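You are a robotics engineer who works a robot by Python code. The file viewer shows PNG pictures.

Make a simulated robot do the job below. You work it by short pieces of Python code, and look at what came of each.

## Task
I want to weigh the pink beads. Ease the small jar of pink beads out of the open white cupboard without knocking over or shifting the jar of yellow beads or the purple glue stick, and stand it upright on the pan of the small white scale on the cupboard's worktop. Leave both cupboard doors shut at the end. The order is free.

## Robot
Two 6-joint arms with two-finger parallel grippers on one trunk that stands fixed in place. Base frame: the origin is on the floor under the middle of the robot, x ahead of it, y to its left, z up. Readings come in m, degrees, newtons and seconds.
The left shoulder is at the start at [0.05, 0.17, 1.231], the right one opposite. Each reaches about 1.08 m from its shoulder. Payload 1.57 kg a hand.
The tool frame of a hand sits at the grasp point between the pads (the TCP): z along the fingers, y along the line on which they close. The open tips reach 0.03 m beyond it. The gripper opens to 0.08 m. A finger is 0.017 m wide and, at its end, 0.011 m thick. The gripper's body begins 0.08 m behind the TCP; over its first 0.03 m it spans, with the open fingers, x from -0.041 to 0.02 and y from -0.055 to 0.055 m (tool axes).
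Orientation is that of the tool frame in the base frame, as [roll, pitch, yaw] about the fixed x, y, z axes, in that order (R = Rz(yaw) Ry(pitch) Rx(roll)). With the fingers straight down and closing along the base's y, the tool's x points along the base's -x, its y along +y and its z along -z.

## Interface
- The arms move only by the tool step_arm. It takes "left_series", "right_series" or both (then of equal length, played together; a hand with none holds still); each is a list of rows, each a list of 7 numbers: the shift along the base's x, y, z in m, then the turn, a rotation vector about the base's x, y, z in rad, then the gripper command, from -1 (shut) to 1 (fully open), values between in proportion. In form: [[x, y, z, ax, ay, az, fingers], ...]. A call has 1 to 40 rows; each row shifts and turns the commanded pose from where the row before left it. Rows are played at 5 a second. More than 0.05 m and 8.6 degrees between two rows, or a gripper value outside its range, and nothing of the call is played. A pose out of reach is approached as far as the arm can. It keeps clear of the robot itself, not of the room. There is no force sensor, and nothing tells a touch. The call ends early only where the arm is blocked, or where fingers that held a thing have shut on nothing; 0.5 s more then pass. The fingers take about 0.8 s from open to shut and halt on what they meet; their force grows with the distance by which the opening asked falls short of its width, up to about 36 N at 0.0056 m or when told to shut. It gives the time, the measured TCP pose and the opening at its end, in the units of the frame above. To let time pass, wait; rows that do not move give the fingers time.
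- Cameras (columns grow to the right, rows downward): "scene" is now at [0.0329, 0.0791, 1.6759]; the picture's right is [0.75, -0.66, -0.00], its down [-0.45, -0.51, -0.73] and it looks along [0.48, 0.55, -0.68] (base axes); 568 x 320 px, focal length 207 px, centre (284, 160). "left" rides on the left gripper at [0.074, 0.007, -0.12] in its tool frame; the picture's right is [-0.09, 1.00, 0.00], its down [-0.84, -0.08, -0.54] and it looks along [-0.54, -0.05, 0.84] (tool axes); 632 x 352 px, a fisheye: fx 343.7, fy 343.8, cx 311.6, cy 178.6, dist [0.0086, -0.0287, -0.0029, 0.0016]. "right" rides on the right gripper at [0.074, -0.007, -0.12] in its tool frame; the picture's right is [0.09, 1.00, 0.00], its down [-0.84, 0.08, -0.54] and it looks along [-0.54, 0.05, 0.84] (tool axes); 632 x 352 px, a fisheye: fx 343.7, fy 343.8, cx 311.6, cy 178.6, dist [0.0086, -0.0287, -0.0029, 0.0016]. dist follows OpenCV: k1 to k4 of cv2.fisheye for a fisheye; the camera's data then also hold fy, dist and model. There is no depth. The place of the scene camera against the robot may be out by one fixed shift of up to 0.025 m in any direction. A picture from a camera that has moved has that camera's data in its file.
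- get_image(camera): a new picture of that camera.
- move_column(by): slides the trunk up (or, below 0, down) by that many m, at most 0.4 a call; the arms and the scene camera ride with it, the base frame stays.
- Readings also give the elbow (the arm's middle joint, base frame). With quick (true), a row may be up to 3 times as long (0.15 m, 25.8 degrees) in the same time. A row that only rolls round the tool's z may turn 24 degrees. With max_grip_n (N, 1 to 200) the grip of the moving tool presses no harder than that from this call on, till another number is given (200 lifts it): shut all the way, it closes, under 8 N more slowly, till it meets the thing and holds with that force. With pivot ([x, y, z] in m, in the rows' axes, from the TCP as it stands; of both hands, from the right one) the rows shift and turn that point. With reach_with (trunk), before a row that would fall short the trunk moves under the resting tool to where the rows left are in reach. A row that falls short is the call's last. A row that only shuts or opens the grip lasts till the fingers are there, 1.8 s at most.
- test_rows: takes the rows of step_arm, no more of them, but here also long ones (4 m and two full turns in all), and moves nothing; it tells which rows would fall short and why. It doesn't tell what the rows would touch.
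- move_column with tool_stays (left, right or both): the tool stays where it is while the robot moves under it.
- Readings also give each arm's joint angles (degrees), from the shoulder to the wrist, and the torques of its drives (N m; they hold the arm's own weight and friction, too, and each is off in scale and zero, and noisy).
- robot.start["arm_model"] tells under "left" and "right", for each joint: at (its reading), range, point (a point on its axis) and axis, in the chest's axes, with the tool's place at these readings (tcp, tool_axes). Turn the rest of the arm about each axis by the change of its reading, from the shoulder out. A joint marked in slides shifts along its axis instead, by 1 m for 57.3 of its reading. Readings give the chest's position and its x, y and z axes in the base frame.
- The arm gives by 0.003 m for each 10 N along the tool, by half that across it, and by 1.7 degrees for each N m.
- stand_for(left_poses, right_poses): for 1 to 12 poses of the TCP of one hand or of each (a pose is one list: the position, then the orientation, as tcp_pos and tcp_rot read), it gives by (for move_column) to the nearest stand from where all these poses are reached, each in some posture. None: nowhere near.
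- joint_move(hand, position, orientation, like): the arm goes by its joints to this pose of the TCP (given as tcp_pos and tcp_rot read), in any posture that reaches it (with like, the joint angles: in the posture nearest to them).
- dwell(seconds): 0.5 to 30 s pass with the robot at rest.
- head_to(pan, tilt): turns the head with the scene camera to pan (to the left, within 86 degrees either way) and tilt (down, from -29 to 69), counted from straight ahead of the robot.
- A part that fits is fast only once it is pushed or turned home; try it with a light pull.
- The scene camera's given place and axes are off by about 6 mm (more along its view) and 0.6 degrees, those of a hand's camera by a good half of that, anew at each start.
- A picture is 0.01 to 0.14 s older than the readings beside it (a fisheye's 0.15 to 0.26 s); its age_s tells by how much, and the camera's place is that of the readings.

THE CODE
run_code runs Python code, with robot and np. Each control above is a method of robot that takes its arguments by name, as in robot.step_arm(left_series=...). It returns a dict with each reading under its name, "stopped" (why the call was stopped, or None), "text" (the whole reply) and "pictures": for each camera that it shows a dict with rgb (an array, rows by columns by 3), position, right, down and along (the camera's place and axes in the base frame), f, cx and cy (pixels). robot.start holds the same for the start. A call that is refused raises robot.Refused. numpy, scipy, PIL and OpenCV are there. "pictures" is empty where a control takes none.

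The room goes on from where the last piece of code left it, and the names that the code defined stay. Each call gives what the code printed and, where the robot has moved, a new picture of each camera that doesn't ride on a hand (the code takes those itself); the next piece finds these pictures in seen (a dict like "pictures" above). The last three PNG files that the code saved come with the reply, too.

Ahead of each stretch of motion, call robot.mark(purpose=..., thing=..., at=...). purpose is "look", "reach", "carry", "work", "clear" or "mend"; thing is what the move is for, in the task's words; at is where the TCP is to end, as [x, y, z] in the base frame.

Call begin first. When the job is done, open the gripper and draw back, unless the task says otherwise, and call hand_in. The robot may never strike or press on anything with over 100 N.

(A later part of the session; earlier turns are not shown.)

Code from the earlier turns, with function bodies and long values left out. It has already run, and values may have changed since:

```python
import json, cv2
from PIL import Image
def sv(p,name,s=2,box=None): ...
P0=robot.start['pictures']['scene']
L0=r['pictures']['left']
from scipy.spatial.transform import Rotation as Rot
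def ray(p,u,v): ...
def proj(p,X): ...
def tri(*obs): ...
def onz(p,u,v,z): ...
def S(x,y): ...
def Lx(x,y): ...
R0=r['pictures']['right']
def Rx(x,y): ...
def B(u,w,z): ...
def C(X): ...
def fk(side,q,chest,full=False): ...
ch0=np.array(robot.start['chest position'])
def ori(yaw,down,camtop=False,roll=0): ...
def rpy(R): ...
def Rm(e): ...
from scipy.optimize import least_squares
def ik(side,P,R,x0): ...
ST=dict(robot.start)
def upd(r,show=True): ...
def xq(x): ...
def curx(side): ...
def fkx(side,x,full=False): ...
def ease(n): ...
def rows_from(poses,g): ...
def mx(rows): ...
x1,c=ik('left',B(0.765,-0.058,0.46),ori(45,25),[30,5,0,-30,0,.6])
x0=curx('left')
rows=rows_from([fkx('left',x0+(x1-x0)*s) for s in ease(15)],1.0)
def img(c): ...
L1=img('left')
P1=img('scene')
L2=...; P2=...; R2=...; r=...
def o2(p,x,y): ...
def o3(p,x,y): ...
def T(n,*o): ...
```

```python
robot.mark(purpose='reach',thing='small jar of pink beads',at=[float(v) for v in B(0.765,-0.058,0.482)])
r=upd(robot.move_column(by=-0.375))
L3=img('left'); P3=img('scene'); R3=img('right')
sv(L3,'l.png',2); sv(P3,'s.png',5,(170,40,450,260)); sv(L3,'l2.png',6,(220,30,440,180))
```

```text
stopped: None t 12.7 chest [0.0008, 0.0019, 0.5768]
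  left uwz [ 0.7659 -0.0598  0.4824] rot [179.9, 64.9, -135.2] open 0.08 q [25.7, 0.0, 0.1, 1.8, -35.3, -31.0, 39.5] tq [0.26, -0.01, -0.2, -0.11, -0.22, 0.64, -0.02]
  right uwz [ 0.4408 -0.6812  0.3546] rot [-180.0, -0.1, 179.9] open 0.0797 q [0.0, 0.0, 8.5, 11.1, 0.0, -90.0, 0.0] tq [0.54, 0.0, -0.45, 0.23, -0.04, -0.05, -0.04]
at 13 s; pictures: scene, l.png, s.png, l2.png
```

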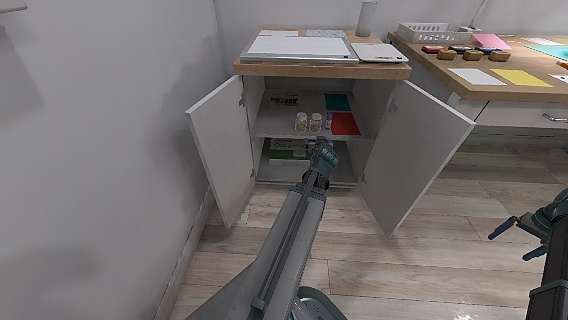

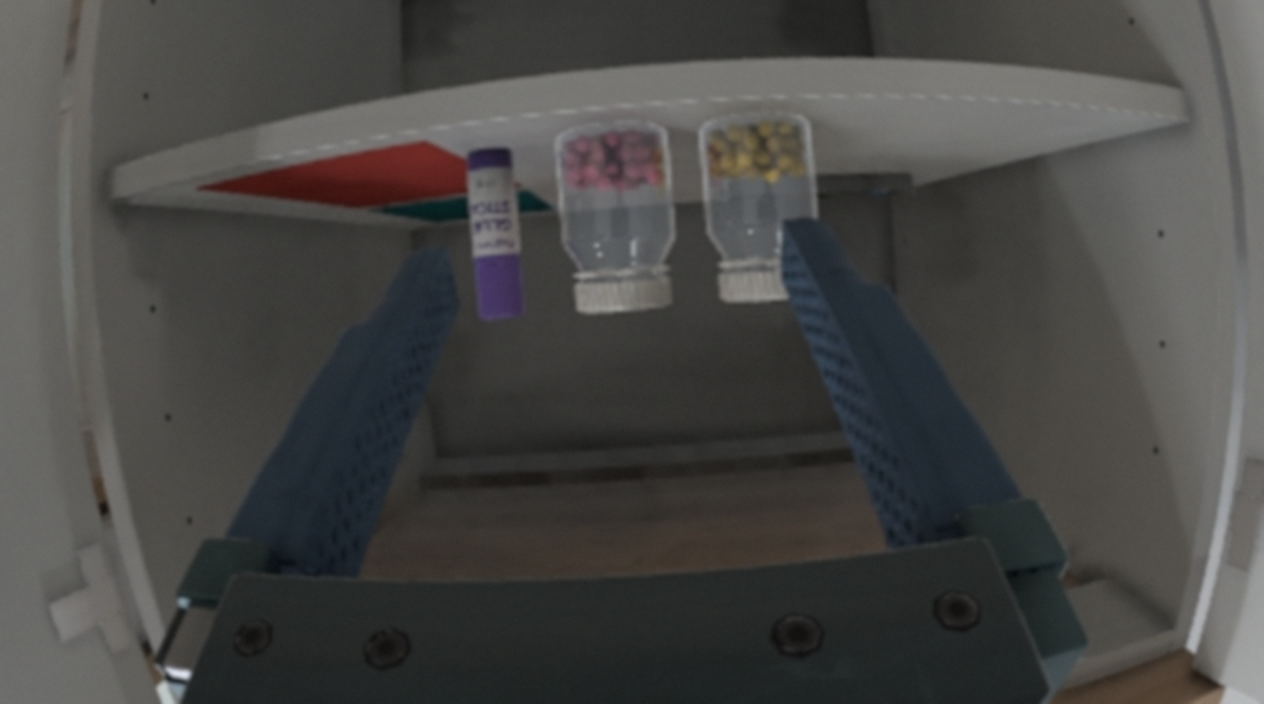

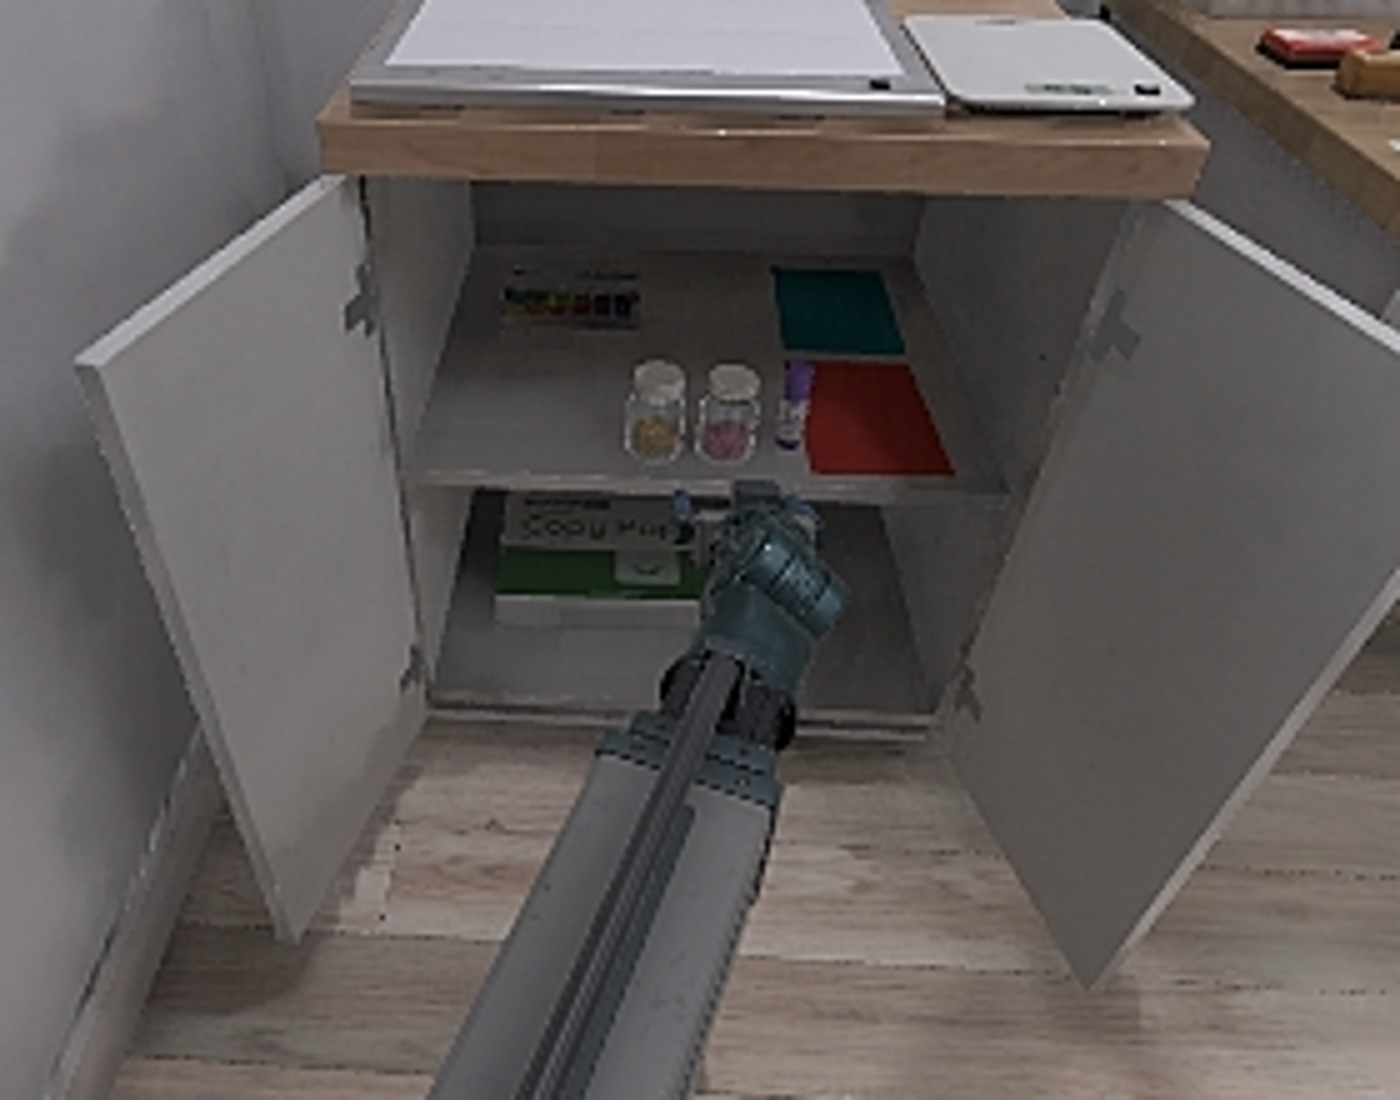

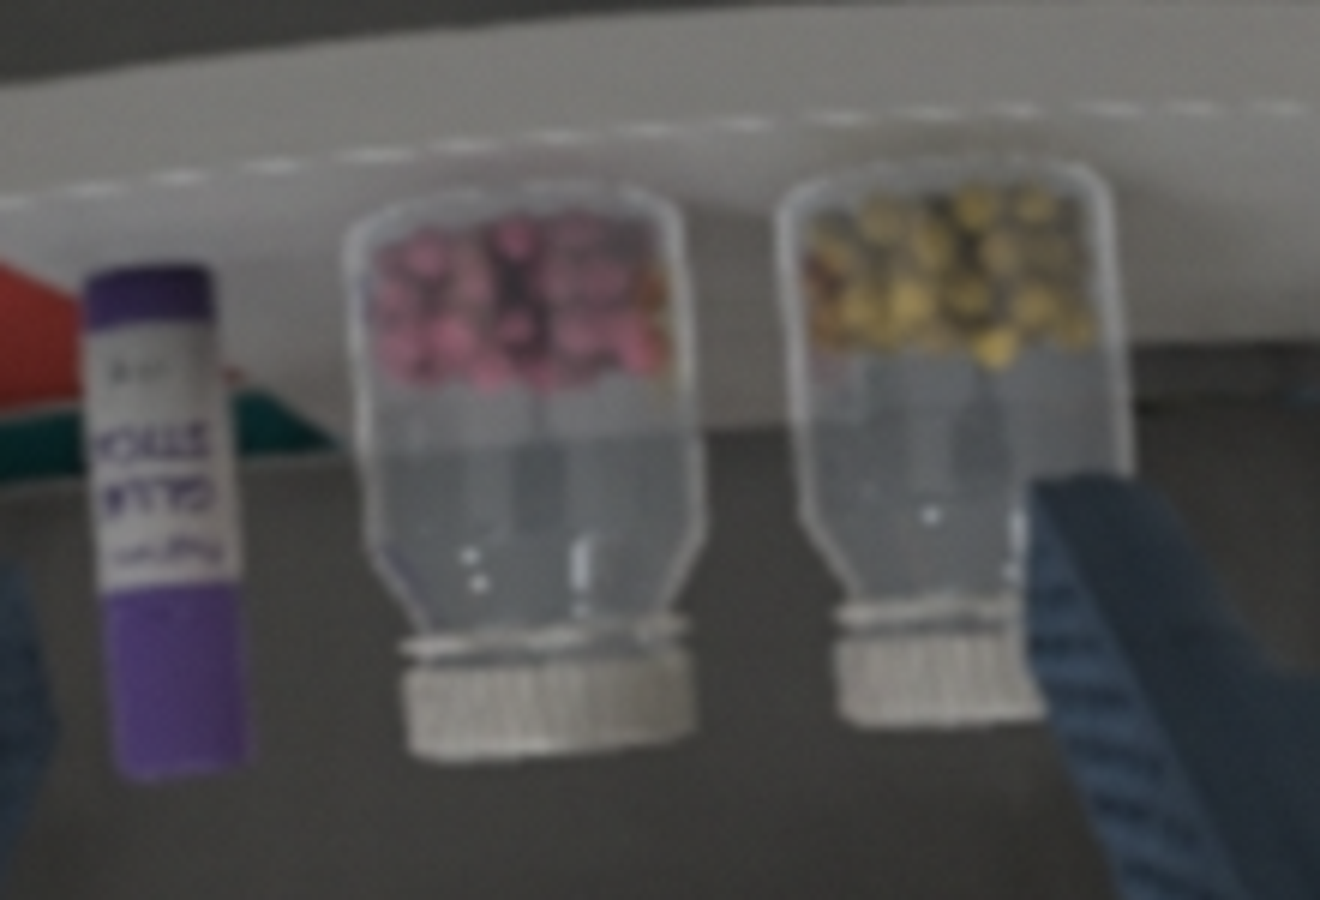

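```python
def oc(p,box,s):
    return lambda x,y:(p,box[0]+x/s-.5,box[1]+y/s-.5)
l3=oc(L3,(220,30),6); p3=oc(P3,(170,40),5); r0=oc(R0,(440,0),6)
T('pink lid top',l3(554,746),p3(735,378))
T('pink lid top',l3(554,746),r0(1088,392))
T('yel lid top',l3(985,717),p3(660,374))
T('glue top',l3(185,772),p3(802,367))
T('glue top',l3(185,772),r0(1030,503))
T('glue bot front',l3(148,264),p3(786,449))
T('red corner',o2(L3,428,141),p3(811,472))
T('red corner',o2(L3,428,141),r0(860,366),Lx(968,3))
T('red corner2',o2(L3,195,188),Lx(889,86))
T('red corner2',o2(L3,195,188),p3(955,476))
T('button',p3(1147,91),Lx(1012,194))
T('button',p3(1147,91),o3(P2,1106,427),S(867,428))
def pose(side): return np.array(ST[side+'_tcp_pos']),Rm(ST[side+'_tcp_rot'])
def overlay(p,pts,name,s=4,box=None,gain=1.0):
    box=box or (0,0,p['rgb'].shape[1],p['rgb'].shape[0])
    im=np.array(Image.fromarray(np.clip(p['rgb']*gain,0,255).astype(np.uint8)).crop(box).resize(((box[2]-box[0])*s,(box[3]-box[1])*s),Image.BICUBIC))
    if len(pts):
      for u,v in proj(p,pts):
        cv2.circle(im,(int((u+.5-box[0])*s),int((v+.5-box[1])*s)),3,(255,0,0),-1)
    Image.fromarray(im).save(name)
Pp,Rr=pose('left')
pts=[Pp+Rr@np.array([x,y,z]) for x in(-.0085,.0085) for y in(-.04,.04) for z in(0.03,0.015,0,-.03)]+[Pp+Rr@np.array([.0085,y,z]) for y in(-.051,.051) for z in(0.03,0.015,0,-.03)]
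overlay(L3,pts,'l.png',4,(120,70,500,260),1.8)
```

```text
pink lid top [ 0.9801 -0.0693  0.4896] [0.0012, 0.0012]
pink lid top [ 0.9452 -0.0652  0.4883] [0.0017, 0.0017]
yel lid top [0.9802 0.005  0.4908] [0.002, 0.002]
glue top [ 1.0047 -0.1385  0.49  ] [0.0003, 0.0003]
glue top [ 0.9683 -0.1276  0.4903] [0.0038, 0.0038]
glue bot front [ 1.0006 -0.1359  0.3943] [0.0005, 0.0005]
red corner [ 0.9606 -0.1583  0.394 ] [0.001, 0.001]
red corner [ 0.9234 -0.146   0.4027] [0.0015, 0.004, 0.0038]
red corner2 [ 0.9305 -0.2859  0.4002] [0.0001, 0.0001]
red corner2 [ 0.9573 -0.3038  0.3959] [0.0025, 0.0025]
button [ 0.8753 -0.3218  0.7885] [0.0015, 0.0015]
button [ 0.8782 -0.3179  0.7891] [0.0034, 0.0006, 0.0028]
at 13 s; pictures: l.png
```

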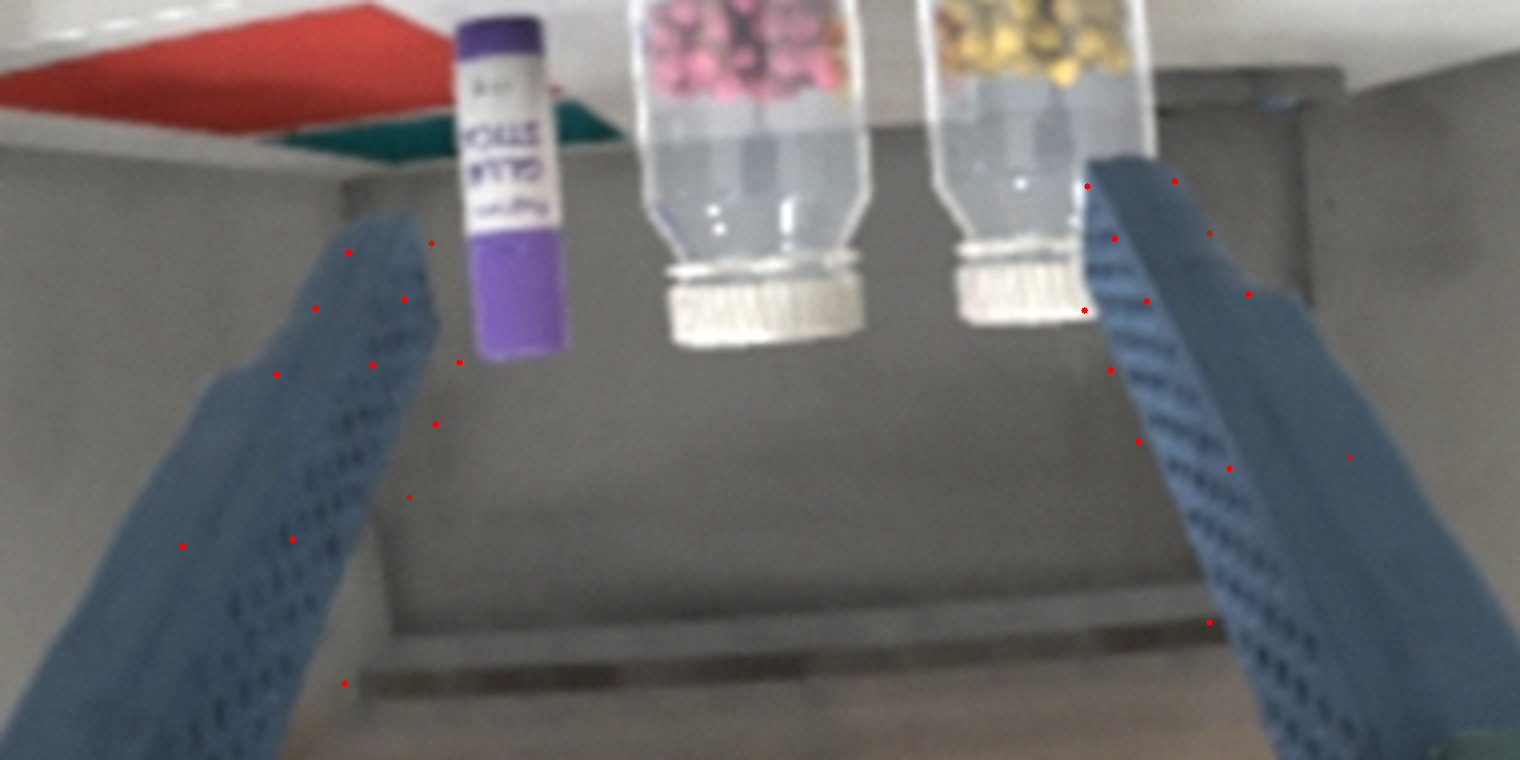

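```python
for p in (P0,P1,P2,P3): p['cam']='s'
for p in (L0,L1,L2,L3): p['cam']='l'
for p in (R0,R2,R3): p['cam']='r'
l0=oc(L0,(330,0),4); p2=oc(P2,(200,100),6)
F=dict(
 button=[l0(705,388),o2(L2,105,177),p2(1013,254),S(867,428),p3(1147,91)],
 lpbtn=[l0(1035,3),o2(L2,429,95),S(668,427),p3(880,84)],
 FRtop=[l0(520,340),o2(L2,11,146),r0(1040,835),p3(1209,143),p2(1062,315),S(908,482)],
 FRbot=[l0(479,308),o2(L2,12,78),r0(972,782),p3(1192,198),p2(1056,346)],
 FLtop=[S(250,449),p2(277,284),p3(317,120)],
 BRtop=[l0(1030,1075),S(812,118),Rx(1234,573)],
 paperFR=[l0(1028,78),o2(L2,395,115),S(686,411),p3(905,75)],
 paperFL=[o2(L2,1168,101),S(300,394),p3(386,65),p2(336,216)],
 paperBR=[o2(L2,508,179),S(670,239),p2(771,72)],
 paperBL=[o2(L2,970,155),S(331,227),p2(375,61)],
 desk=[Lx(617,103),Rx(1110,190),p2(1275,481)],
 wp1=[Lx(633,191),Rx(1095,256),o3(P2,1249,516)],
 wp2=[Lx(536,314),Rx(990,337),o3(P2,1323,518)],
 wp3=[Lx(696,412),Rx(1045,436),o3(P2,1277,455)],
 wp4=[Lx(795,313),Rx(1135,367),o3(P2,1211,454)],
 yp1=[Lx(514,340),Rx(963,357),o3(P2,1343,519),o3(P0,1252,634)],
 yp4=[Lx(656,449),Rx(1004,464),o3(P2,1305,456),o3(P0,1229,571)],
 red1=[o2(L3,428,141),r0(860,366),l0(612,3),p3(811,472),S(641,604)],
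 red2=[o2(L3,195,188),l0(457,172),p3(955,476),p2(872,511)],
 pink=[l3(554,746),p3(735,378),r0(1088,392),S(572,533)],
 yel=[l3(985,717),p3(660,374),p2(584,422),S(514,529)],
 glue=[l3(185,772),p3(802,367),r0(1030,503)],
 rdoorO=[r0(485,95),p2(1283,644),S(1067,787)],
 rdoorI=[r0(521,48),p2(1263,653),S(1053,795)],
 ldoorO=[p2(89,574),p3(74,361),S(103,732)],
 ldoorI=[p2(109,583),p3(98,367),S(119,739)],
 rhandle=[S(1065,750),r0(421,301),Lx(546,42),p2(1268,612)],
 lhandle=[S(96,690),p2(86,547)],
)
lf=oc(L3,(120,70),4)
KN=[(lf(416,213),Pp+Rr@np.array([.0085,-.04,.03])),(lf(1086,159),Pp+Rr@np.array([.0085,.04,.03])),(lf(441,325),Pp+Rr@np.array([-.0085,-.04,.03])),(lf(1084,277),Pp+Rr@np.array([-.0085,.04,.03]))]
def corr(p,par):
    q=dict(p); A=np.stack([p['right'],p['down'],p['along']],1); v=par[p['cam']]
    q['position']=p['position']+A@v[:3]; A=A@Rot.from_rotvec(v[3:]).as_matrix()
    q['right'],q['down'],q['along']=A.T; return q
def bundle(F,KN,show=True):
    names=list(F); X0=np.concatenate([tri(*F[n])[0] for n in names])
    def par(x): return dict(s=x[:6],l=x[6:12],r=x[12:18])
    sig=np.r_[[.012]*3,[.008]*3,[.003]*3,[.005]*3,[.003]*3,[.005]*3]
    def f(x):
        pr=par(x); res=[x[:18]/sig]; cache={}
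        def cc(p):
            if id(p) not in cache: cache[id(p)]=corr(p,pr)
            return cache[id(p)]
        for i,n in enumerate(names):
            for p,u,v in F[n]: res.append((proj(cc(p),x[18+3*i:21+3*i])[0]-[u,v])/(0.5 if p['cam']=='s' else 1.0))
        for (p,u,v),X in KN: res.append((proj(cc(p),X)[0]-[u,v])/np.array([1.,3.]))
        return np.concatenate(res)
    s=least_squares(f,np.r_[np.zeros(18),X0],loss='soft_l1',f_scale=1.5,x_scale=0.01)
    out={n:C(s.x[18+3*i:21+3*i]) for i,n in enumerate(names)}
    if show:
        print(par(s.x)); k=18
        for n in names:
            m=2*len(F[n]); print(n,out[n],np.round(s.fun[k:k+m],1)); k+=m
        print(np.round(s.fun[k:],1))
    return par(s.x),out
PAR,PT=bundle(F,KN)
```

```text
{'s': array([-0.0046,  0.0055,  0.0299, -0.0006,  0.0076, -0.0038]), 'l': array([ 0.0001,  0.0034,  0.0026, -0.0013,  0.0066, -0.0017]), 'r': array([-0.0008, -0.0005,  0.001 , -0.0056,  0.0006,  0.007 ])}
button [ 0.8938 -0.3197  0.768 ] [ 0.5 -0.   0.1 -0.5  0.2  0.3  0.5  0.4  0.3 -0.5]
lpbtn [ 0.8827 -0.1318  0.7706] [-0.2 -0.1  0.3 -0.   0.5 -0.1  0.3 -0. ]
FRtop [ 0.8478 -0.353   0.7474] [ 1.4 -0.4 -0.5 -0.2  0.   0.9  0.1  0.8  0.6 -0.2  0.3  0.4]
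FRbot [ 0.8469 -0.3549  0.7118] [-0.2 -0.2  0.1  0.9 -1.   0.4 -0.4 -0.1 -1.1  1.1]
FLtop [0.8471 0.2617 0.7475] [ 0.3  0.7 -0.3 -1.  -0.   0.2]
BRtop [ 1.4408 -0.355   0.7494] [-1.  -0.3 -0.2 -0.6  0.7  0.2]
paperFR [ 0.8995 -0.1524  0.772 ] [ 0.2 -0.   0.6 -0.   1.4  0.8  0.6  0. ]
paperFL [0.9008 0.2205 0.7721] [-0.  -0.6  0.2 -0.1 -0.2 -1.6 -0.   0.5]
paperBR [ 1.1611 -0.1562  0.7693] [ 0.8  0.   1.1 -0.1  0.5  0.4]
paperBL [1.1566 0.2226 0.7706] [ 0.5 -0.3  0.3 -0.3  0.4 -0.2]
desk [ 0.6854 -0.4489  0.7478] [-0.3  0.7 -0.2 -1.5 -0.6 -1.4]
wp1 [ 0.7258 -0.4815  0.7505] [ 0.5  0.1  0.1 -0.2  0.6  0.4]
wp2 [ 0.7311 -0.5835  0.7496] [-0.   0.  -0.1 -0.1 -0.1 -0.2]
wp3 [ 0.8625 -0.5761  0.7501] [-0.4  0.6  0.4 -0.  -0.6  0.6]
wp4 [ 0.8575 -0.4758  0.7504] [0.2 0.  0.2 0.2 0.2 0.7]
yp1 [ 0.7307 -0.6086  0.7504] [-0.6  0.2 -0.4 -0.5 -0.8 -0.4  0.  -1.2]
yp4 [ 0.8635 -0.6193  0.75  ] [-0.4  0.7  0.3 -0.  -0.4  0.5 -0.4  0.1]
red1 [ 0.9289 -0.1474  0.4056] [-0.5 -0.   0.2  0.4  0.7 -0.2 -0.3  0.2 -0.4  0.1]
red2 [ 0.9357 -0.287   0.4043] [-0.9 -0.1  0.4  0.4 -0.5 -0.3 -1.1 -0. ]
pink [ 0.9553 -0.0651  0.4919] [-0.  -0.1 -0.5 -0.4  0.7  0.4  0.9  1.6]
yel [0.9579 0.0048 0.4926] [-0.  -0.1 -0.4 -0.7  0.7 -0.3 -0.2  1.2]
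glue [ 0.9769 -0.1299  0.4927] [ 0.   0.2 -0.4 -0.  -0.8  0.1]
rdoorO [ 0.5787 -0.4306  0.7069] [ 0.3  0.3 -0.2  0.1  0.4  0.6]
rdoorI [ 0.5726 -0.4163  0.7074] [-0.4 -0.3  0.1 -0.8 -0.3 -0. ]
ldoorO [0.5834 0.3401 0.7055] [ 0.1  1.1 -0.4 -0.   0.6 -1.3]
ldoorI [0.5778 0.3247 0.7055] [ 0.2  0.7 -0.6  0.1  0.9 -1.2]
rhandle [ 0.632  -0.4574  0.6692] [ 0.1  0.1 -0.   0.5 -0.2 -0.3 -0.2  0. ]
lhandle [0.6393 0.3694 0.6646] [ 0.3 -0.1 -0.2  0.1]
[ 0.6 -0.2 -0.9 -0.4  1.1  0.6 -1.   0.3]
at 13 s; pictures: none, as the robot has not moved
```

```python
def state(side):
    P,R=pose(side); z=R[:,2]
    return np.r_[C(P)[:2],np.degrees(np.arctan2(z[1],z[0])),np.degrees(np.arcsin(-z[2]))]
def line(side,u,w,R1,n):
    P,R=pose(side); zw=P[2]-0.22*R[2,2]; rv=Rot.from_matrix(R1@R.T).as_rotvec(); out=[]
    for s in ease(n):
        Ri=Rot.from_rotvec(rv*s).as_matrix()@R; Pi=P+(B(u,w,0)-P)*s; Pi[2]=zw+0.22*Ri[2,2]; out.append((Pi,Ri))
    return out
def fl(v): return [float(a) for a in v]
ps=line('left',0.875,-0.065,ori(46,23),7); rows=rows_from(ps,0.45); print(mx(rows),C(ps[-1][0]))
t=robot.test_rows(left_series=rows)['text']; print(t)
if t.startswith('every'):
    robot.mark(purpose='reach',thing='small jar of pink beads',at=fl(ps[-1][0]))
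    r=upd(robot.step_arm(left_series=rows))
    def img(c):
        p=robot.get_image(camera=c)['pictures'][c]; p['cam']=c[0]; return p
    L4=img('left'); P4=img('scene')
    Pp4,Rr4=pose('left'); h=ST['left_opening']/2
    pts=[Pp4+Rr4@np.array([x,y,z]) for x in(-.0085,.0085) for y in(-h,h) for z in(0.03,0)]+[B(*PT[k]) for k in('pink','yel','glue','red1')]
    overlay(corr(L4,PAR),pts,'l.png',4,(130,0,490,240),1.5)
```

```text
(np.float64(0.020624288312825704), np.float64(0.44730458302633147)) [ 0.875  -0.065   0.4898]
every row is in reach
stopped: None t 15.2 chest [0.0009, 0.0019, 0.5768]
  left uwz [ 0.8743 -0.066   0.4889] rot [180.0, 67.1, -134.2] open 0.0579 q [28.4, 0.0, 3.1, 4.8, -35.4, -28.4, 38.9] tq [-0.32, -0.02, -0.35, 0.16, -0.32, 0.6, 0.04]
  right uwz [ 0.4407 -0.6813  0.3545] rot [-180.0, -0.1, 179.9] open 0.0797 q [0.0, 0.0, 8.5, 11.1, 0.0, -90.0, 0.0] tq [0.1, 0.0, -0.41, -0.02, -0.01, -0.04, 0.0]
at 15 s; pictures: scene, l.png
```

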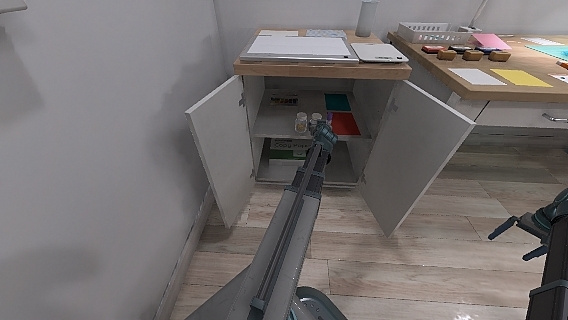

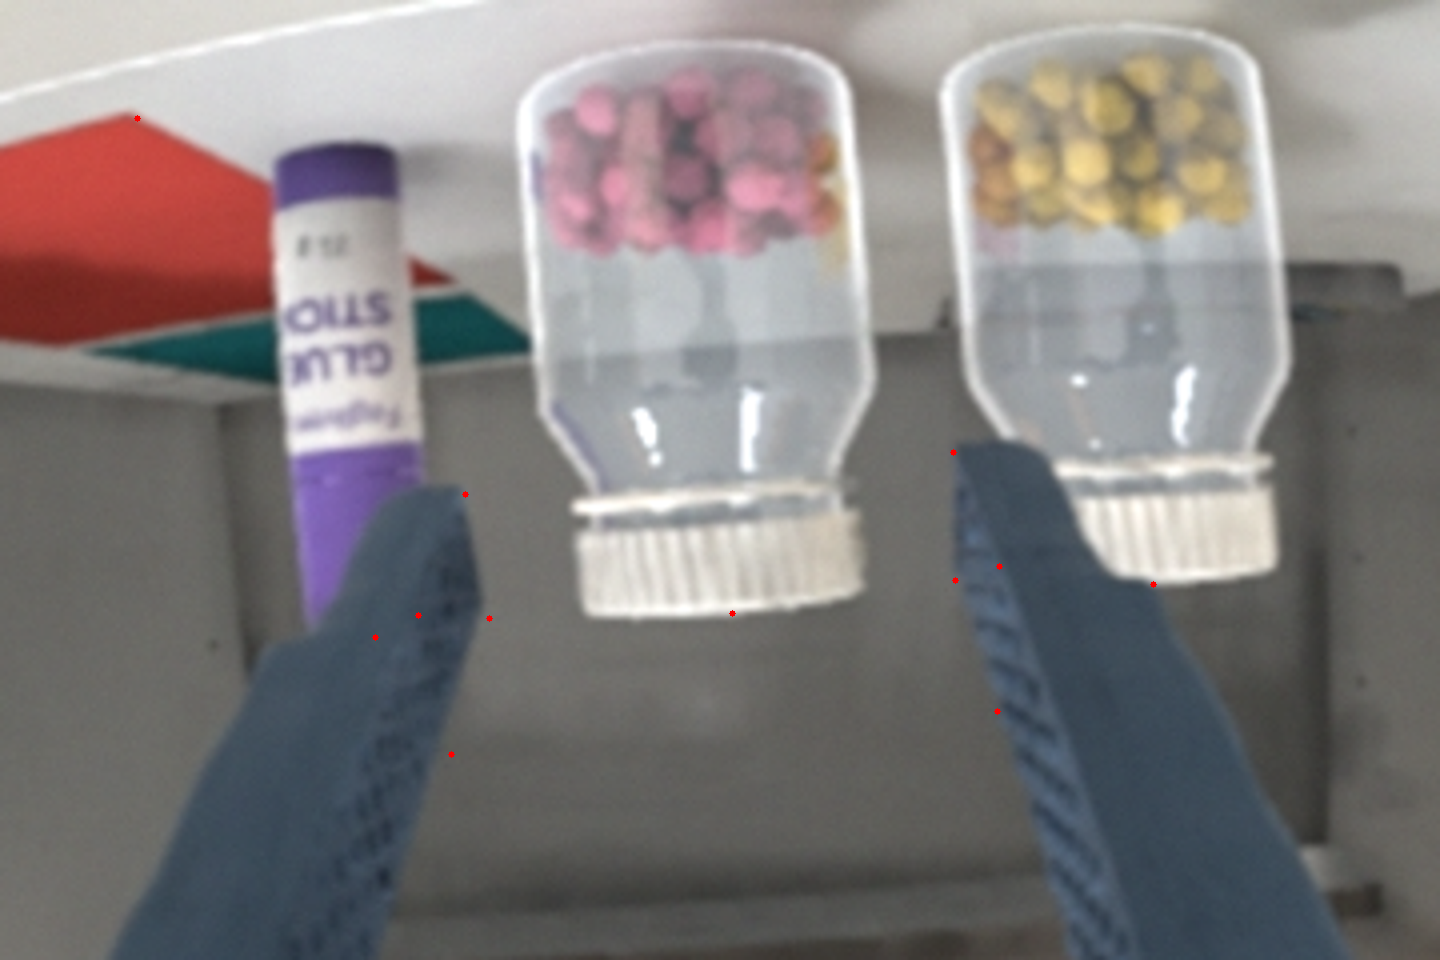

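```python
l4=oc(L4,(130,0),4)
def cz(o): return (corr(o[0],PAR),)+o[1:]
def az(o):
    p,d=ray(*cz(o)); p=C(p); d=C(d); return p,np.arctan2(d[1],d[0]),d[2]/np.hypot(d[0],d[1])
def circ(n,obs):
    A=[];b=[]
    for o,sg in obs:
        p,a,_=az(o); nn=np.array([-np.sin(a),np.cos(a)]); A.append([*nn,sg]); b.append(nn@p[:2])
    x,res,*_=np.linalg.lstsq(np.array(A),np.array(b),rcond=None); print(n,x,np.array(A)@x-b)
circ('pink body',[(l3(355,400),-1),(l3(699,400),1),(l4(526,250),-1),(l4(868,250),1)])
circ('pink lid',[(l3(404,712),-1),(l3(695,690),1),(l4(579,570),-1),(l4(862,550),1)])
circ('yel body',[(l3(786,350),-1),(l3(1129,350),1),(l4(951,230),-1),(l4(1284,230),1)])
circ('glue',[(l3(99,580),-1),(l3(244,580),1),(l4(286,445),-1),(l4(422,435),1)])
T('red1',cz(o2(L3,428,141)),cz(l4(131,111)))
for n,o,dd in [('lid top',l4(725,611),0.955-0.023),('lid bot',l4(718,521),0.955-.023),('base',l4(690,40),0.955-.025),('shoulder',l4(876,378),0.955)]:
    p,a,s=az(o); print(n,p[2]+s*(dd-p[0]))
print(C(corr(L4,PAR)['position']),C(corr(L3,PAR)['position']))
F['red1'].append(l4(131,111)); F['pink'].append(l4(724,600)); F['yel'].append(l4(1143,573))
h=ST['left_opening']/2
KN+=[(l4(461,486),Pp4+Rr4@np.array([.0085,-h,.03])),(l4(956,444),Pp4+Rr4@np.array([.0085,h,.03]))]
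PAR,PT=bundle(F,KN,False); print(PAR,{k:PT[k] for k in('pink','yel','glue','red1','button')})
```

```text
pink body [ 0.9706 -0.0658  0.0286] [-0.0005 -0.0002  0.0006  0.0002]
pink lid [ 0.9871 -0.0668  0.0256] [-0.0005 -0.0002  0.0005  0.0002]
yel body [0.9716 0.0071 0.029 ] [-0.0003  0.0001  0.0003 -0.0002]
glue [ 0.964  -0.1264  0.0118] [ 0.0002 -0.0002 -0.0002  0.0002]
red1 [ 0.9171 -0.1432  0.4082] [0.0001, 0.0001]
lid top 0.48920043055094725
lid bot 0.4763420605621809
base 0.40648804793889803
shoulder 0.45643791643474
[ 0.7369 -0.0612  0.4704] [ 0.6271 -0.0524  0.4703]
{'s': array([-0.0058,  0.0051,  0.0307, -0.0011,  0.0091, -0.0021]), 'l': array([ 0.0006,  0.0043,  0.0031,  0.0024,  0.0035, -0.0007]), 'r': array([-0.0007, -0.0011,  0.0011, -0.0044, -0.0005,  0.008 ])} {'pink': array([ 0.9562, -0.0662,  0.4904]), 'yel': array([0.9601, 0.0037, 0.4914]), 'glue': array([ 0.9765, -0.1303,  0.4922]), 'red1': array([ 0.9277, -0.1477,  0.4049]), 'button': array([ 0.8935, -0.3202,  0.7674])}
at 15 s; pictures: none, as the robot has not moved
```

```python
ps=line('left',0.944,-0.0667,ori(46,23),7); rows=rows_from(ps,0.45); print(mx(rows),C(ps[-1][0]))
robot.mark(purpose='reach',thing='small jar of pink beads',at=fl(ps[-1][0]))
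r=upd(robot.step_arm(left_series=rows))
L5=img('left'); P5=img('scene')
Pp5,Rr5=pose('left'); h=ST['left_opening']/2
def ring(c,rad,n=16): return [B(c[0]+rad*np.cos(a),c[1]+rad*np.sin(a),c[2]) for a in np.linspace(0,2*np.pi,n,endpoint=False)]
pts=ring(PT['pink'],.0235)+ring([*PT['pink'][:2],.405],.026)+ring([*PT['yel'][:2],.405],.026)+[B(*PT[k]) for k in('yel','glue','red1')]
overlay(corr(L5,PAR),pts,'l.png',3,(80,0,560,260),1.5)
```

```text
(np.float64(0.013120986056068307), np.float64(0.04211369582482484)) [ 0.944  -0.0667  0.4885]
stopped: None t 17.0 chest [0.001, 0.002, 0.5768]
  left uwz [ 0.945  -0.0671  0.488 ] rot [-180.0, 67.0, -133.5] open 0.0579 q [30.2, 0.0, 5.1, 6.7, -33.3, -27.8, 36.7] tq [0.44, 0.0, -0.42, -0.29, -0.2, 0.75, -0.02]
  right uwz [ 0.4407 -0.6813  0.3545] rot [-180.0, -0.1, 179.9] open 0.0797 q [0.0, 0.0, 8.5, 11.1, 0.0, -90.0, 0.0] tq [0.1, 0.0, -0.15, -0.32, -0.01, -0.03, 0.0]
at 17 s; pictures: scene, l.png
```

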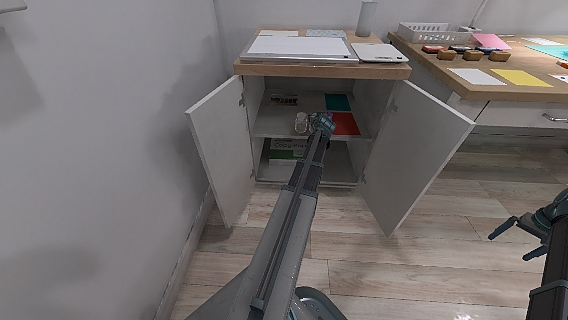

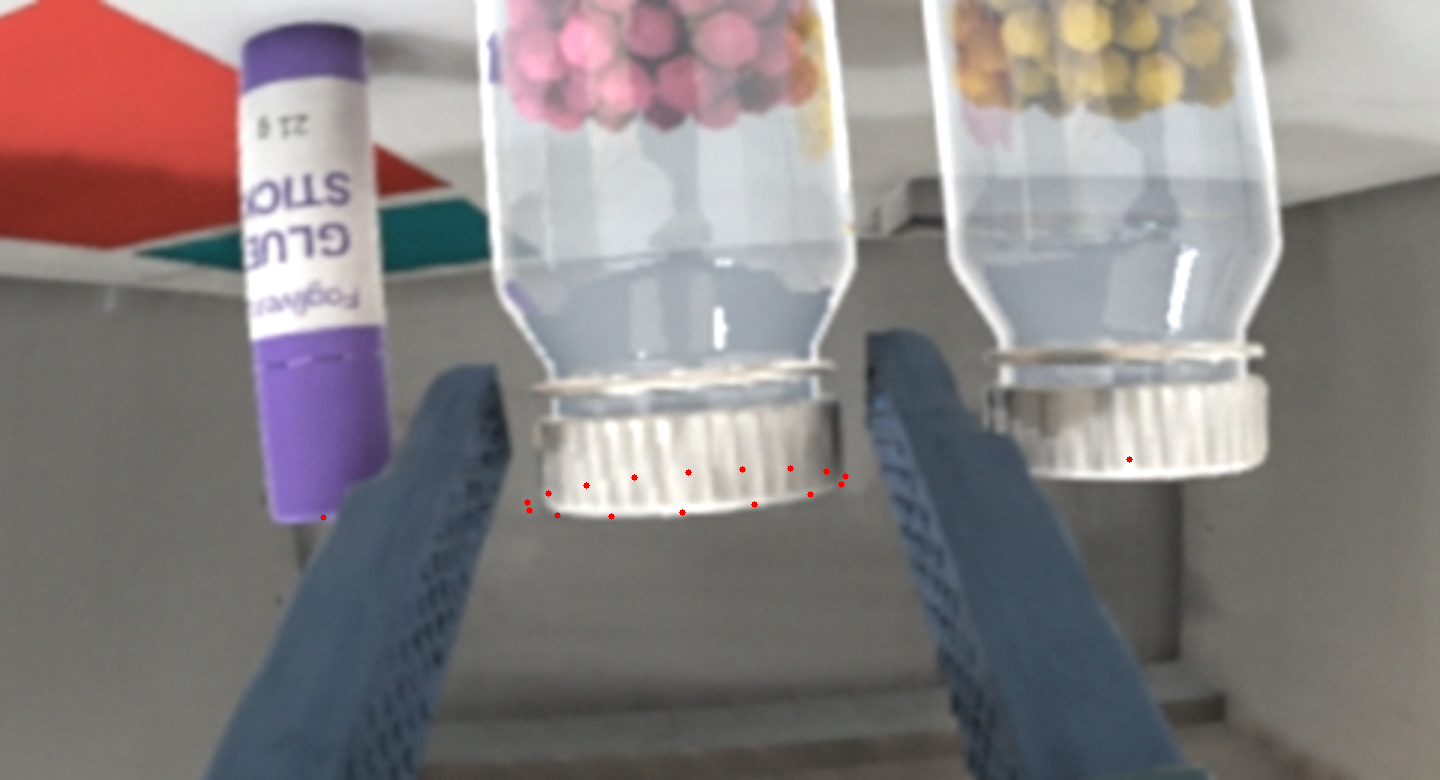

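```python
l5=oc(L5,(80,0),3)
circ('pink body',[(l3(355,400),-1),(l3(699,400),1),(l4(526,250),-1),(l4(868,250),1),(l5(482,130),-1),(l5(847,130),1)])
circ('pink lid',[(l3(404,712),-1),(l3(695,690),1),(l4(579,570),-1),(l4(862,550),1),(l5(536,465),-1),(l5(843,440),1)])
circ('yel body',[(l3(786,350),-1),(l3(1129,350),1),(l4(951,230),-1),(l4(1284,230),1),(l5(936,130),-1),(l5(1269,130),1)])
circ('yel lid',[(l3(836,680),-1),(l4(1277,530),1),(l5(987,410),-1),(l5(1270,420),1)])
circ('glue',[(l3(99,580),-1),(l3(244,580),1),(l4(286,445),-1),(l4(422,435),1),(l5(250,335),-1),(l5(385,325),1)])
T('red far corner',cz(l3(247,377)),cz(l4(460,280)),cz(l5(452,184)))
# horizontal profiles by azimuth at the same height on the jars
import matplotlib; matplotlib.use('Agg'); import matplotlib.pyplot as plt
from scipy.ndimage import map_coordinates
fig,ax=plt.subplots(3,1,figsize=(15,10))
ws=np.linspace(-0.15,0.045,800)
for a,u in zip(ax,(0.955,0.963,0.971)):
    for p in (L3,L4,L5):
        g=p['rgb'].mean(2); acc=0
        for z in np.linspace(0.448,0.454,5):
            uv=proj(corr(p,PAR),[B(u,w,z) for w in ws]); acc=acc+map_coordinates(g,[uv[:,1],uv[:,0]],order=3)/5
        a.plot(ws,acc)
    a.set_title(u); a.grid()
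plt.tight_layout(); plt.savefig('p.png')
```

```text
pink body [ 0.9668 -0.0656  0.0281] [-0.0001  0.      0.0006  0.0004 -0.0005 -0.0004]
pink lid [ 0.9671 -0.0661  0.0239] [ 0.0002 -0.0001  0.0004  0.0008 -0.0006 -0.0007]
yel body [0.9663 0.0057 0.0282] [-0.     -0.0002  0.0007  0.0001 -0.0007  0.0002]
yel lid [0.9572 0.0027 0.0224] [-0.  0.  0. -0.]
glue [ 0.9891 -0.1328  0.0128] [-0.0005 -0.0006  0.0009  0.0009 -0.0005 -0.0003]
red far corner [ 1.1644 -0.1458  0.3998] [0.001, 0.001, 0.0004]
Traceback (most recent call last):
  File "code14", line 9, in <module>
    import matplotlib; matplotlib.use('Agg'); import matplotlib.pyplot as plt
    ^^^^^^^^^^^^^^^^^
ModuleNotFoundError: No module named 'matplotlib'
at 17 s; pictures: none, as the robot has not moved
```

```python
d=B(0.005,0.0008,0)
robot.mark(purpose='reach',thing='small jar of pink beads',at=fl(Pp5+d))
r=upd(robot.step_arm(left_series=[fl(d)+[0,0,0,0.45],[0,0,0,0,0,0,-1]],max_grip_n=22))
L6=img('left'); Pp6,Rr6=pose('left')
overlay(L6,[],'l.png',3,(80,0,560,260),1.5)
```

```text
stopped: None t 18.3 chest [0.0009, 0.002, 0.5768]
  left uwz [ 0.9494 -0.0636  0.4882] rot [179.8, 67.0, -133.8] open 0.0448 q [30.3, 0.0, 5.2, 6.8, -33.1, -27.8, 36.3] tq [-0.47, 0.0, -0.43, -0.29, -0.24, 0.67, 0.05]
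  right uwz [ 0.4407 -0.6813  0.3545] rot [-180.0, -0.1, 179.9] open 0.0797 q [0.0, 0.0, 8.5, 11.1, 0.0, -90.0, 0.0] tq [0.12, 0.0, -0.1, -0.25, -0.01, -0.02, 0.0]
at 18 s; pictures: scene, l.png
```

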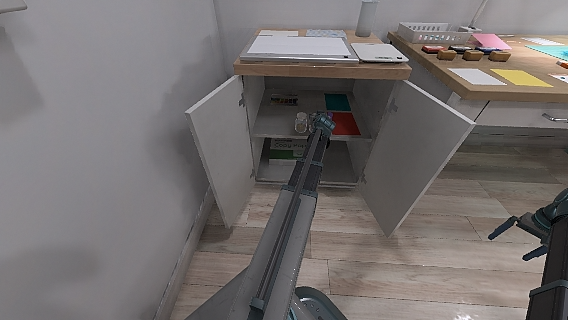

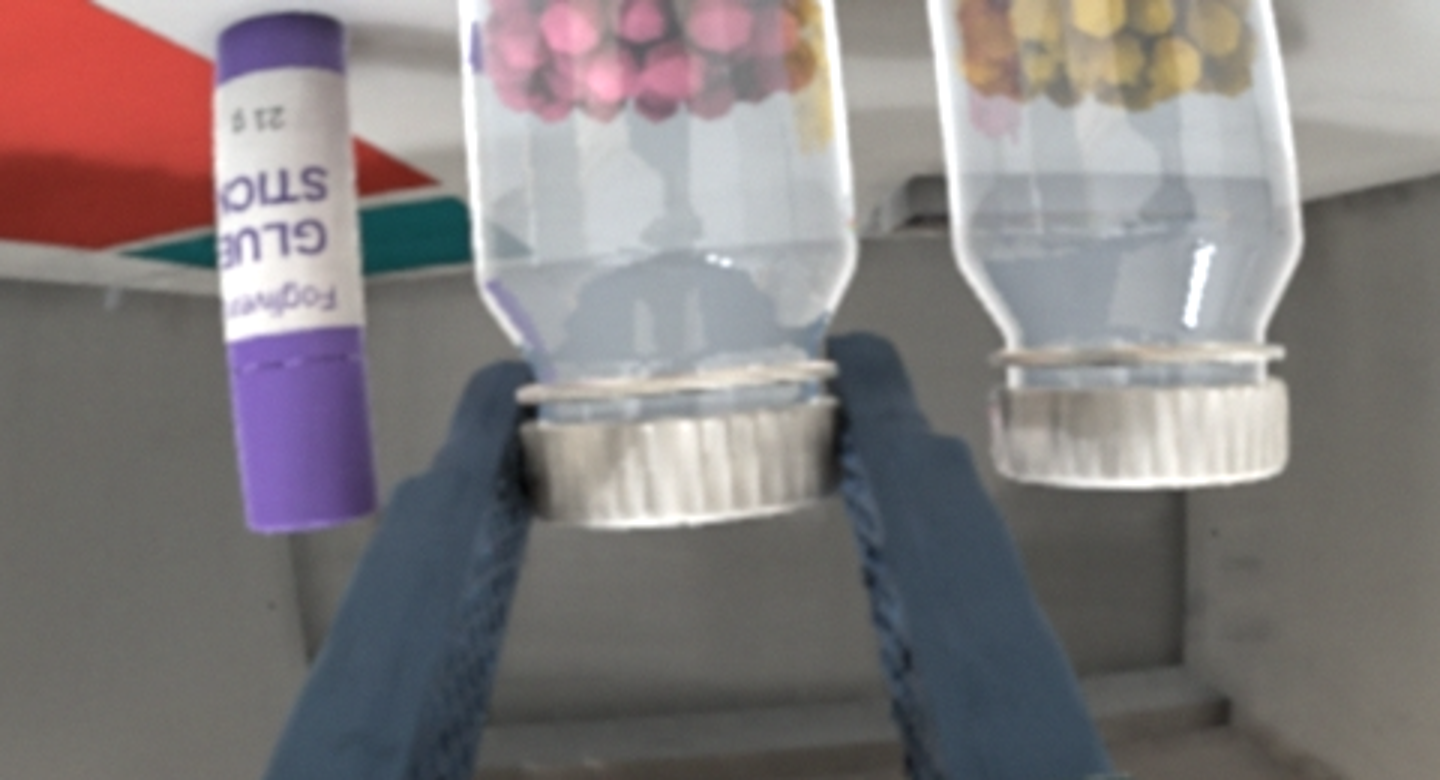

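```python
robot.mark(purpose='carry',thing='small jar of pink beads',at=fl(B(0.765,-0.075,0.508)))
r=upd(robot.move_column(by=0.02))
L7=img('left'); overlay(L7,[],'l0.png',2,None,1.5)
if r['stopped'] is None and ST['left_opening']>0.042:
    ps=line('left',0.765,-0.075,pose('left')[1],12); rows=rows_from(ps,-1); print(mx(rows))
    r=upd(robot.step_arm(left_series=rows))
    L8=img('left'); overlay(L8,[],'l.png',2,None,1.5); P8=img('scene'); sv(P8,'s.png',5,(170,40,450,260))
```

```text
stopped: None t 19.2 chest [0.0014, 0.0008, 0.5944]
  left uwz [ 0.9491 -0.0655  0.5076] rot [179.9, 67.0, -133.7] open 0.0447 q [30.3, 0.0, 5.2, 6.8, -33.2, -27.7, 36.5] tq [-0.29, 0.0, -0.35, -0.21, -0.35, 0.9, 0.05]
  right uwz [ 0.4414 -0.6813  0.3731] rot [-180.0, -0.1, 179.9] open 0.0797 q [0.0, 0.0, 8.5, 11.1, 0.0, -90.0, 0.0] tq [0.43, 0.01, 0.08, -0.31, -0.02, -0.03, 0.0]
(np.float64(0.020213862905256768), np.float64(0.0))
stopped: None t 22.0 chest [0.0013, 0.0007, 0.5944]
  left uwz [ 0.7662 -0.0745  0.5089] rot [179.8, 67.1, -133.8] open 0.0447 q [23.0, 0.0, 0.3, 1.9, -43.3, -32.2, 48.0] tq [-0.04, -0.02, 0.48, 0.39, -0.32, 0.67, -0.03]
  right uwz [ 0.4414 -0.6814  0.3732] rot [-180.0, -0.1, 179.9] open 0.0797 q [0.0, 0.0, 8.5, 11.1, 0.0, -90.0, 0.0] tq [0.11, 0.01, -0.23, -0.01, 0.0, -0.02, 0.0]
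at 22 s; pictures: scene, l0.png, l.png, s.png
```

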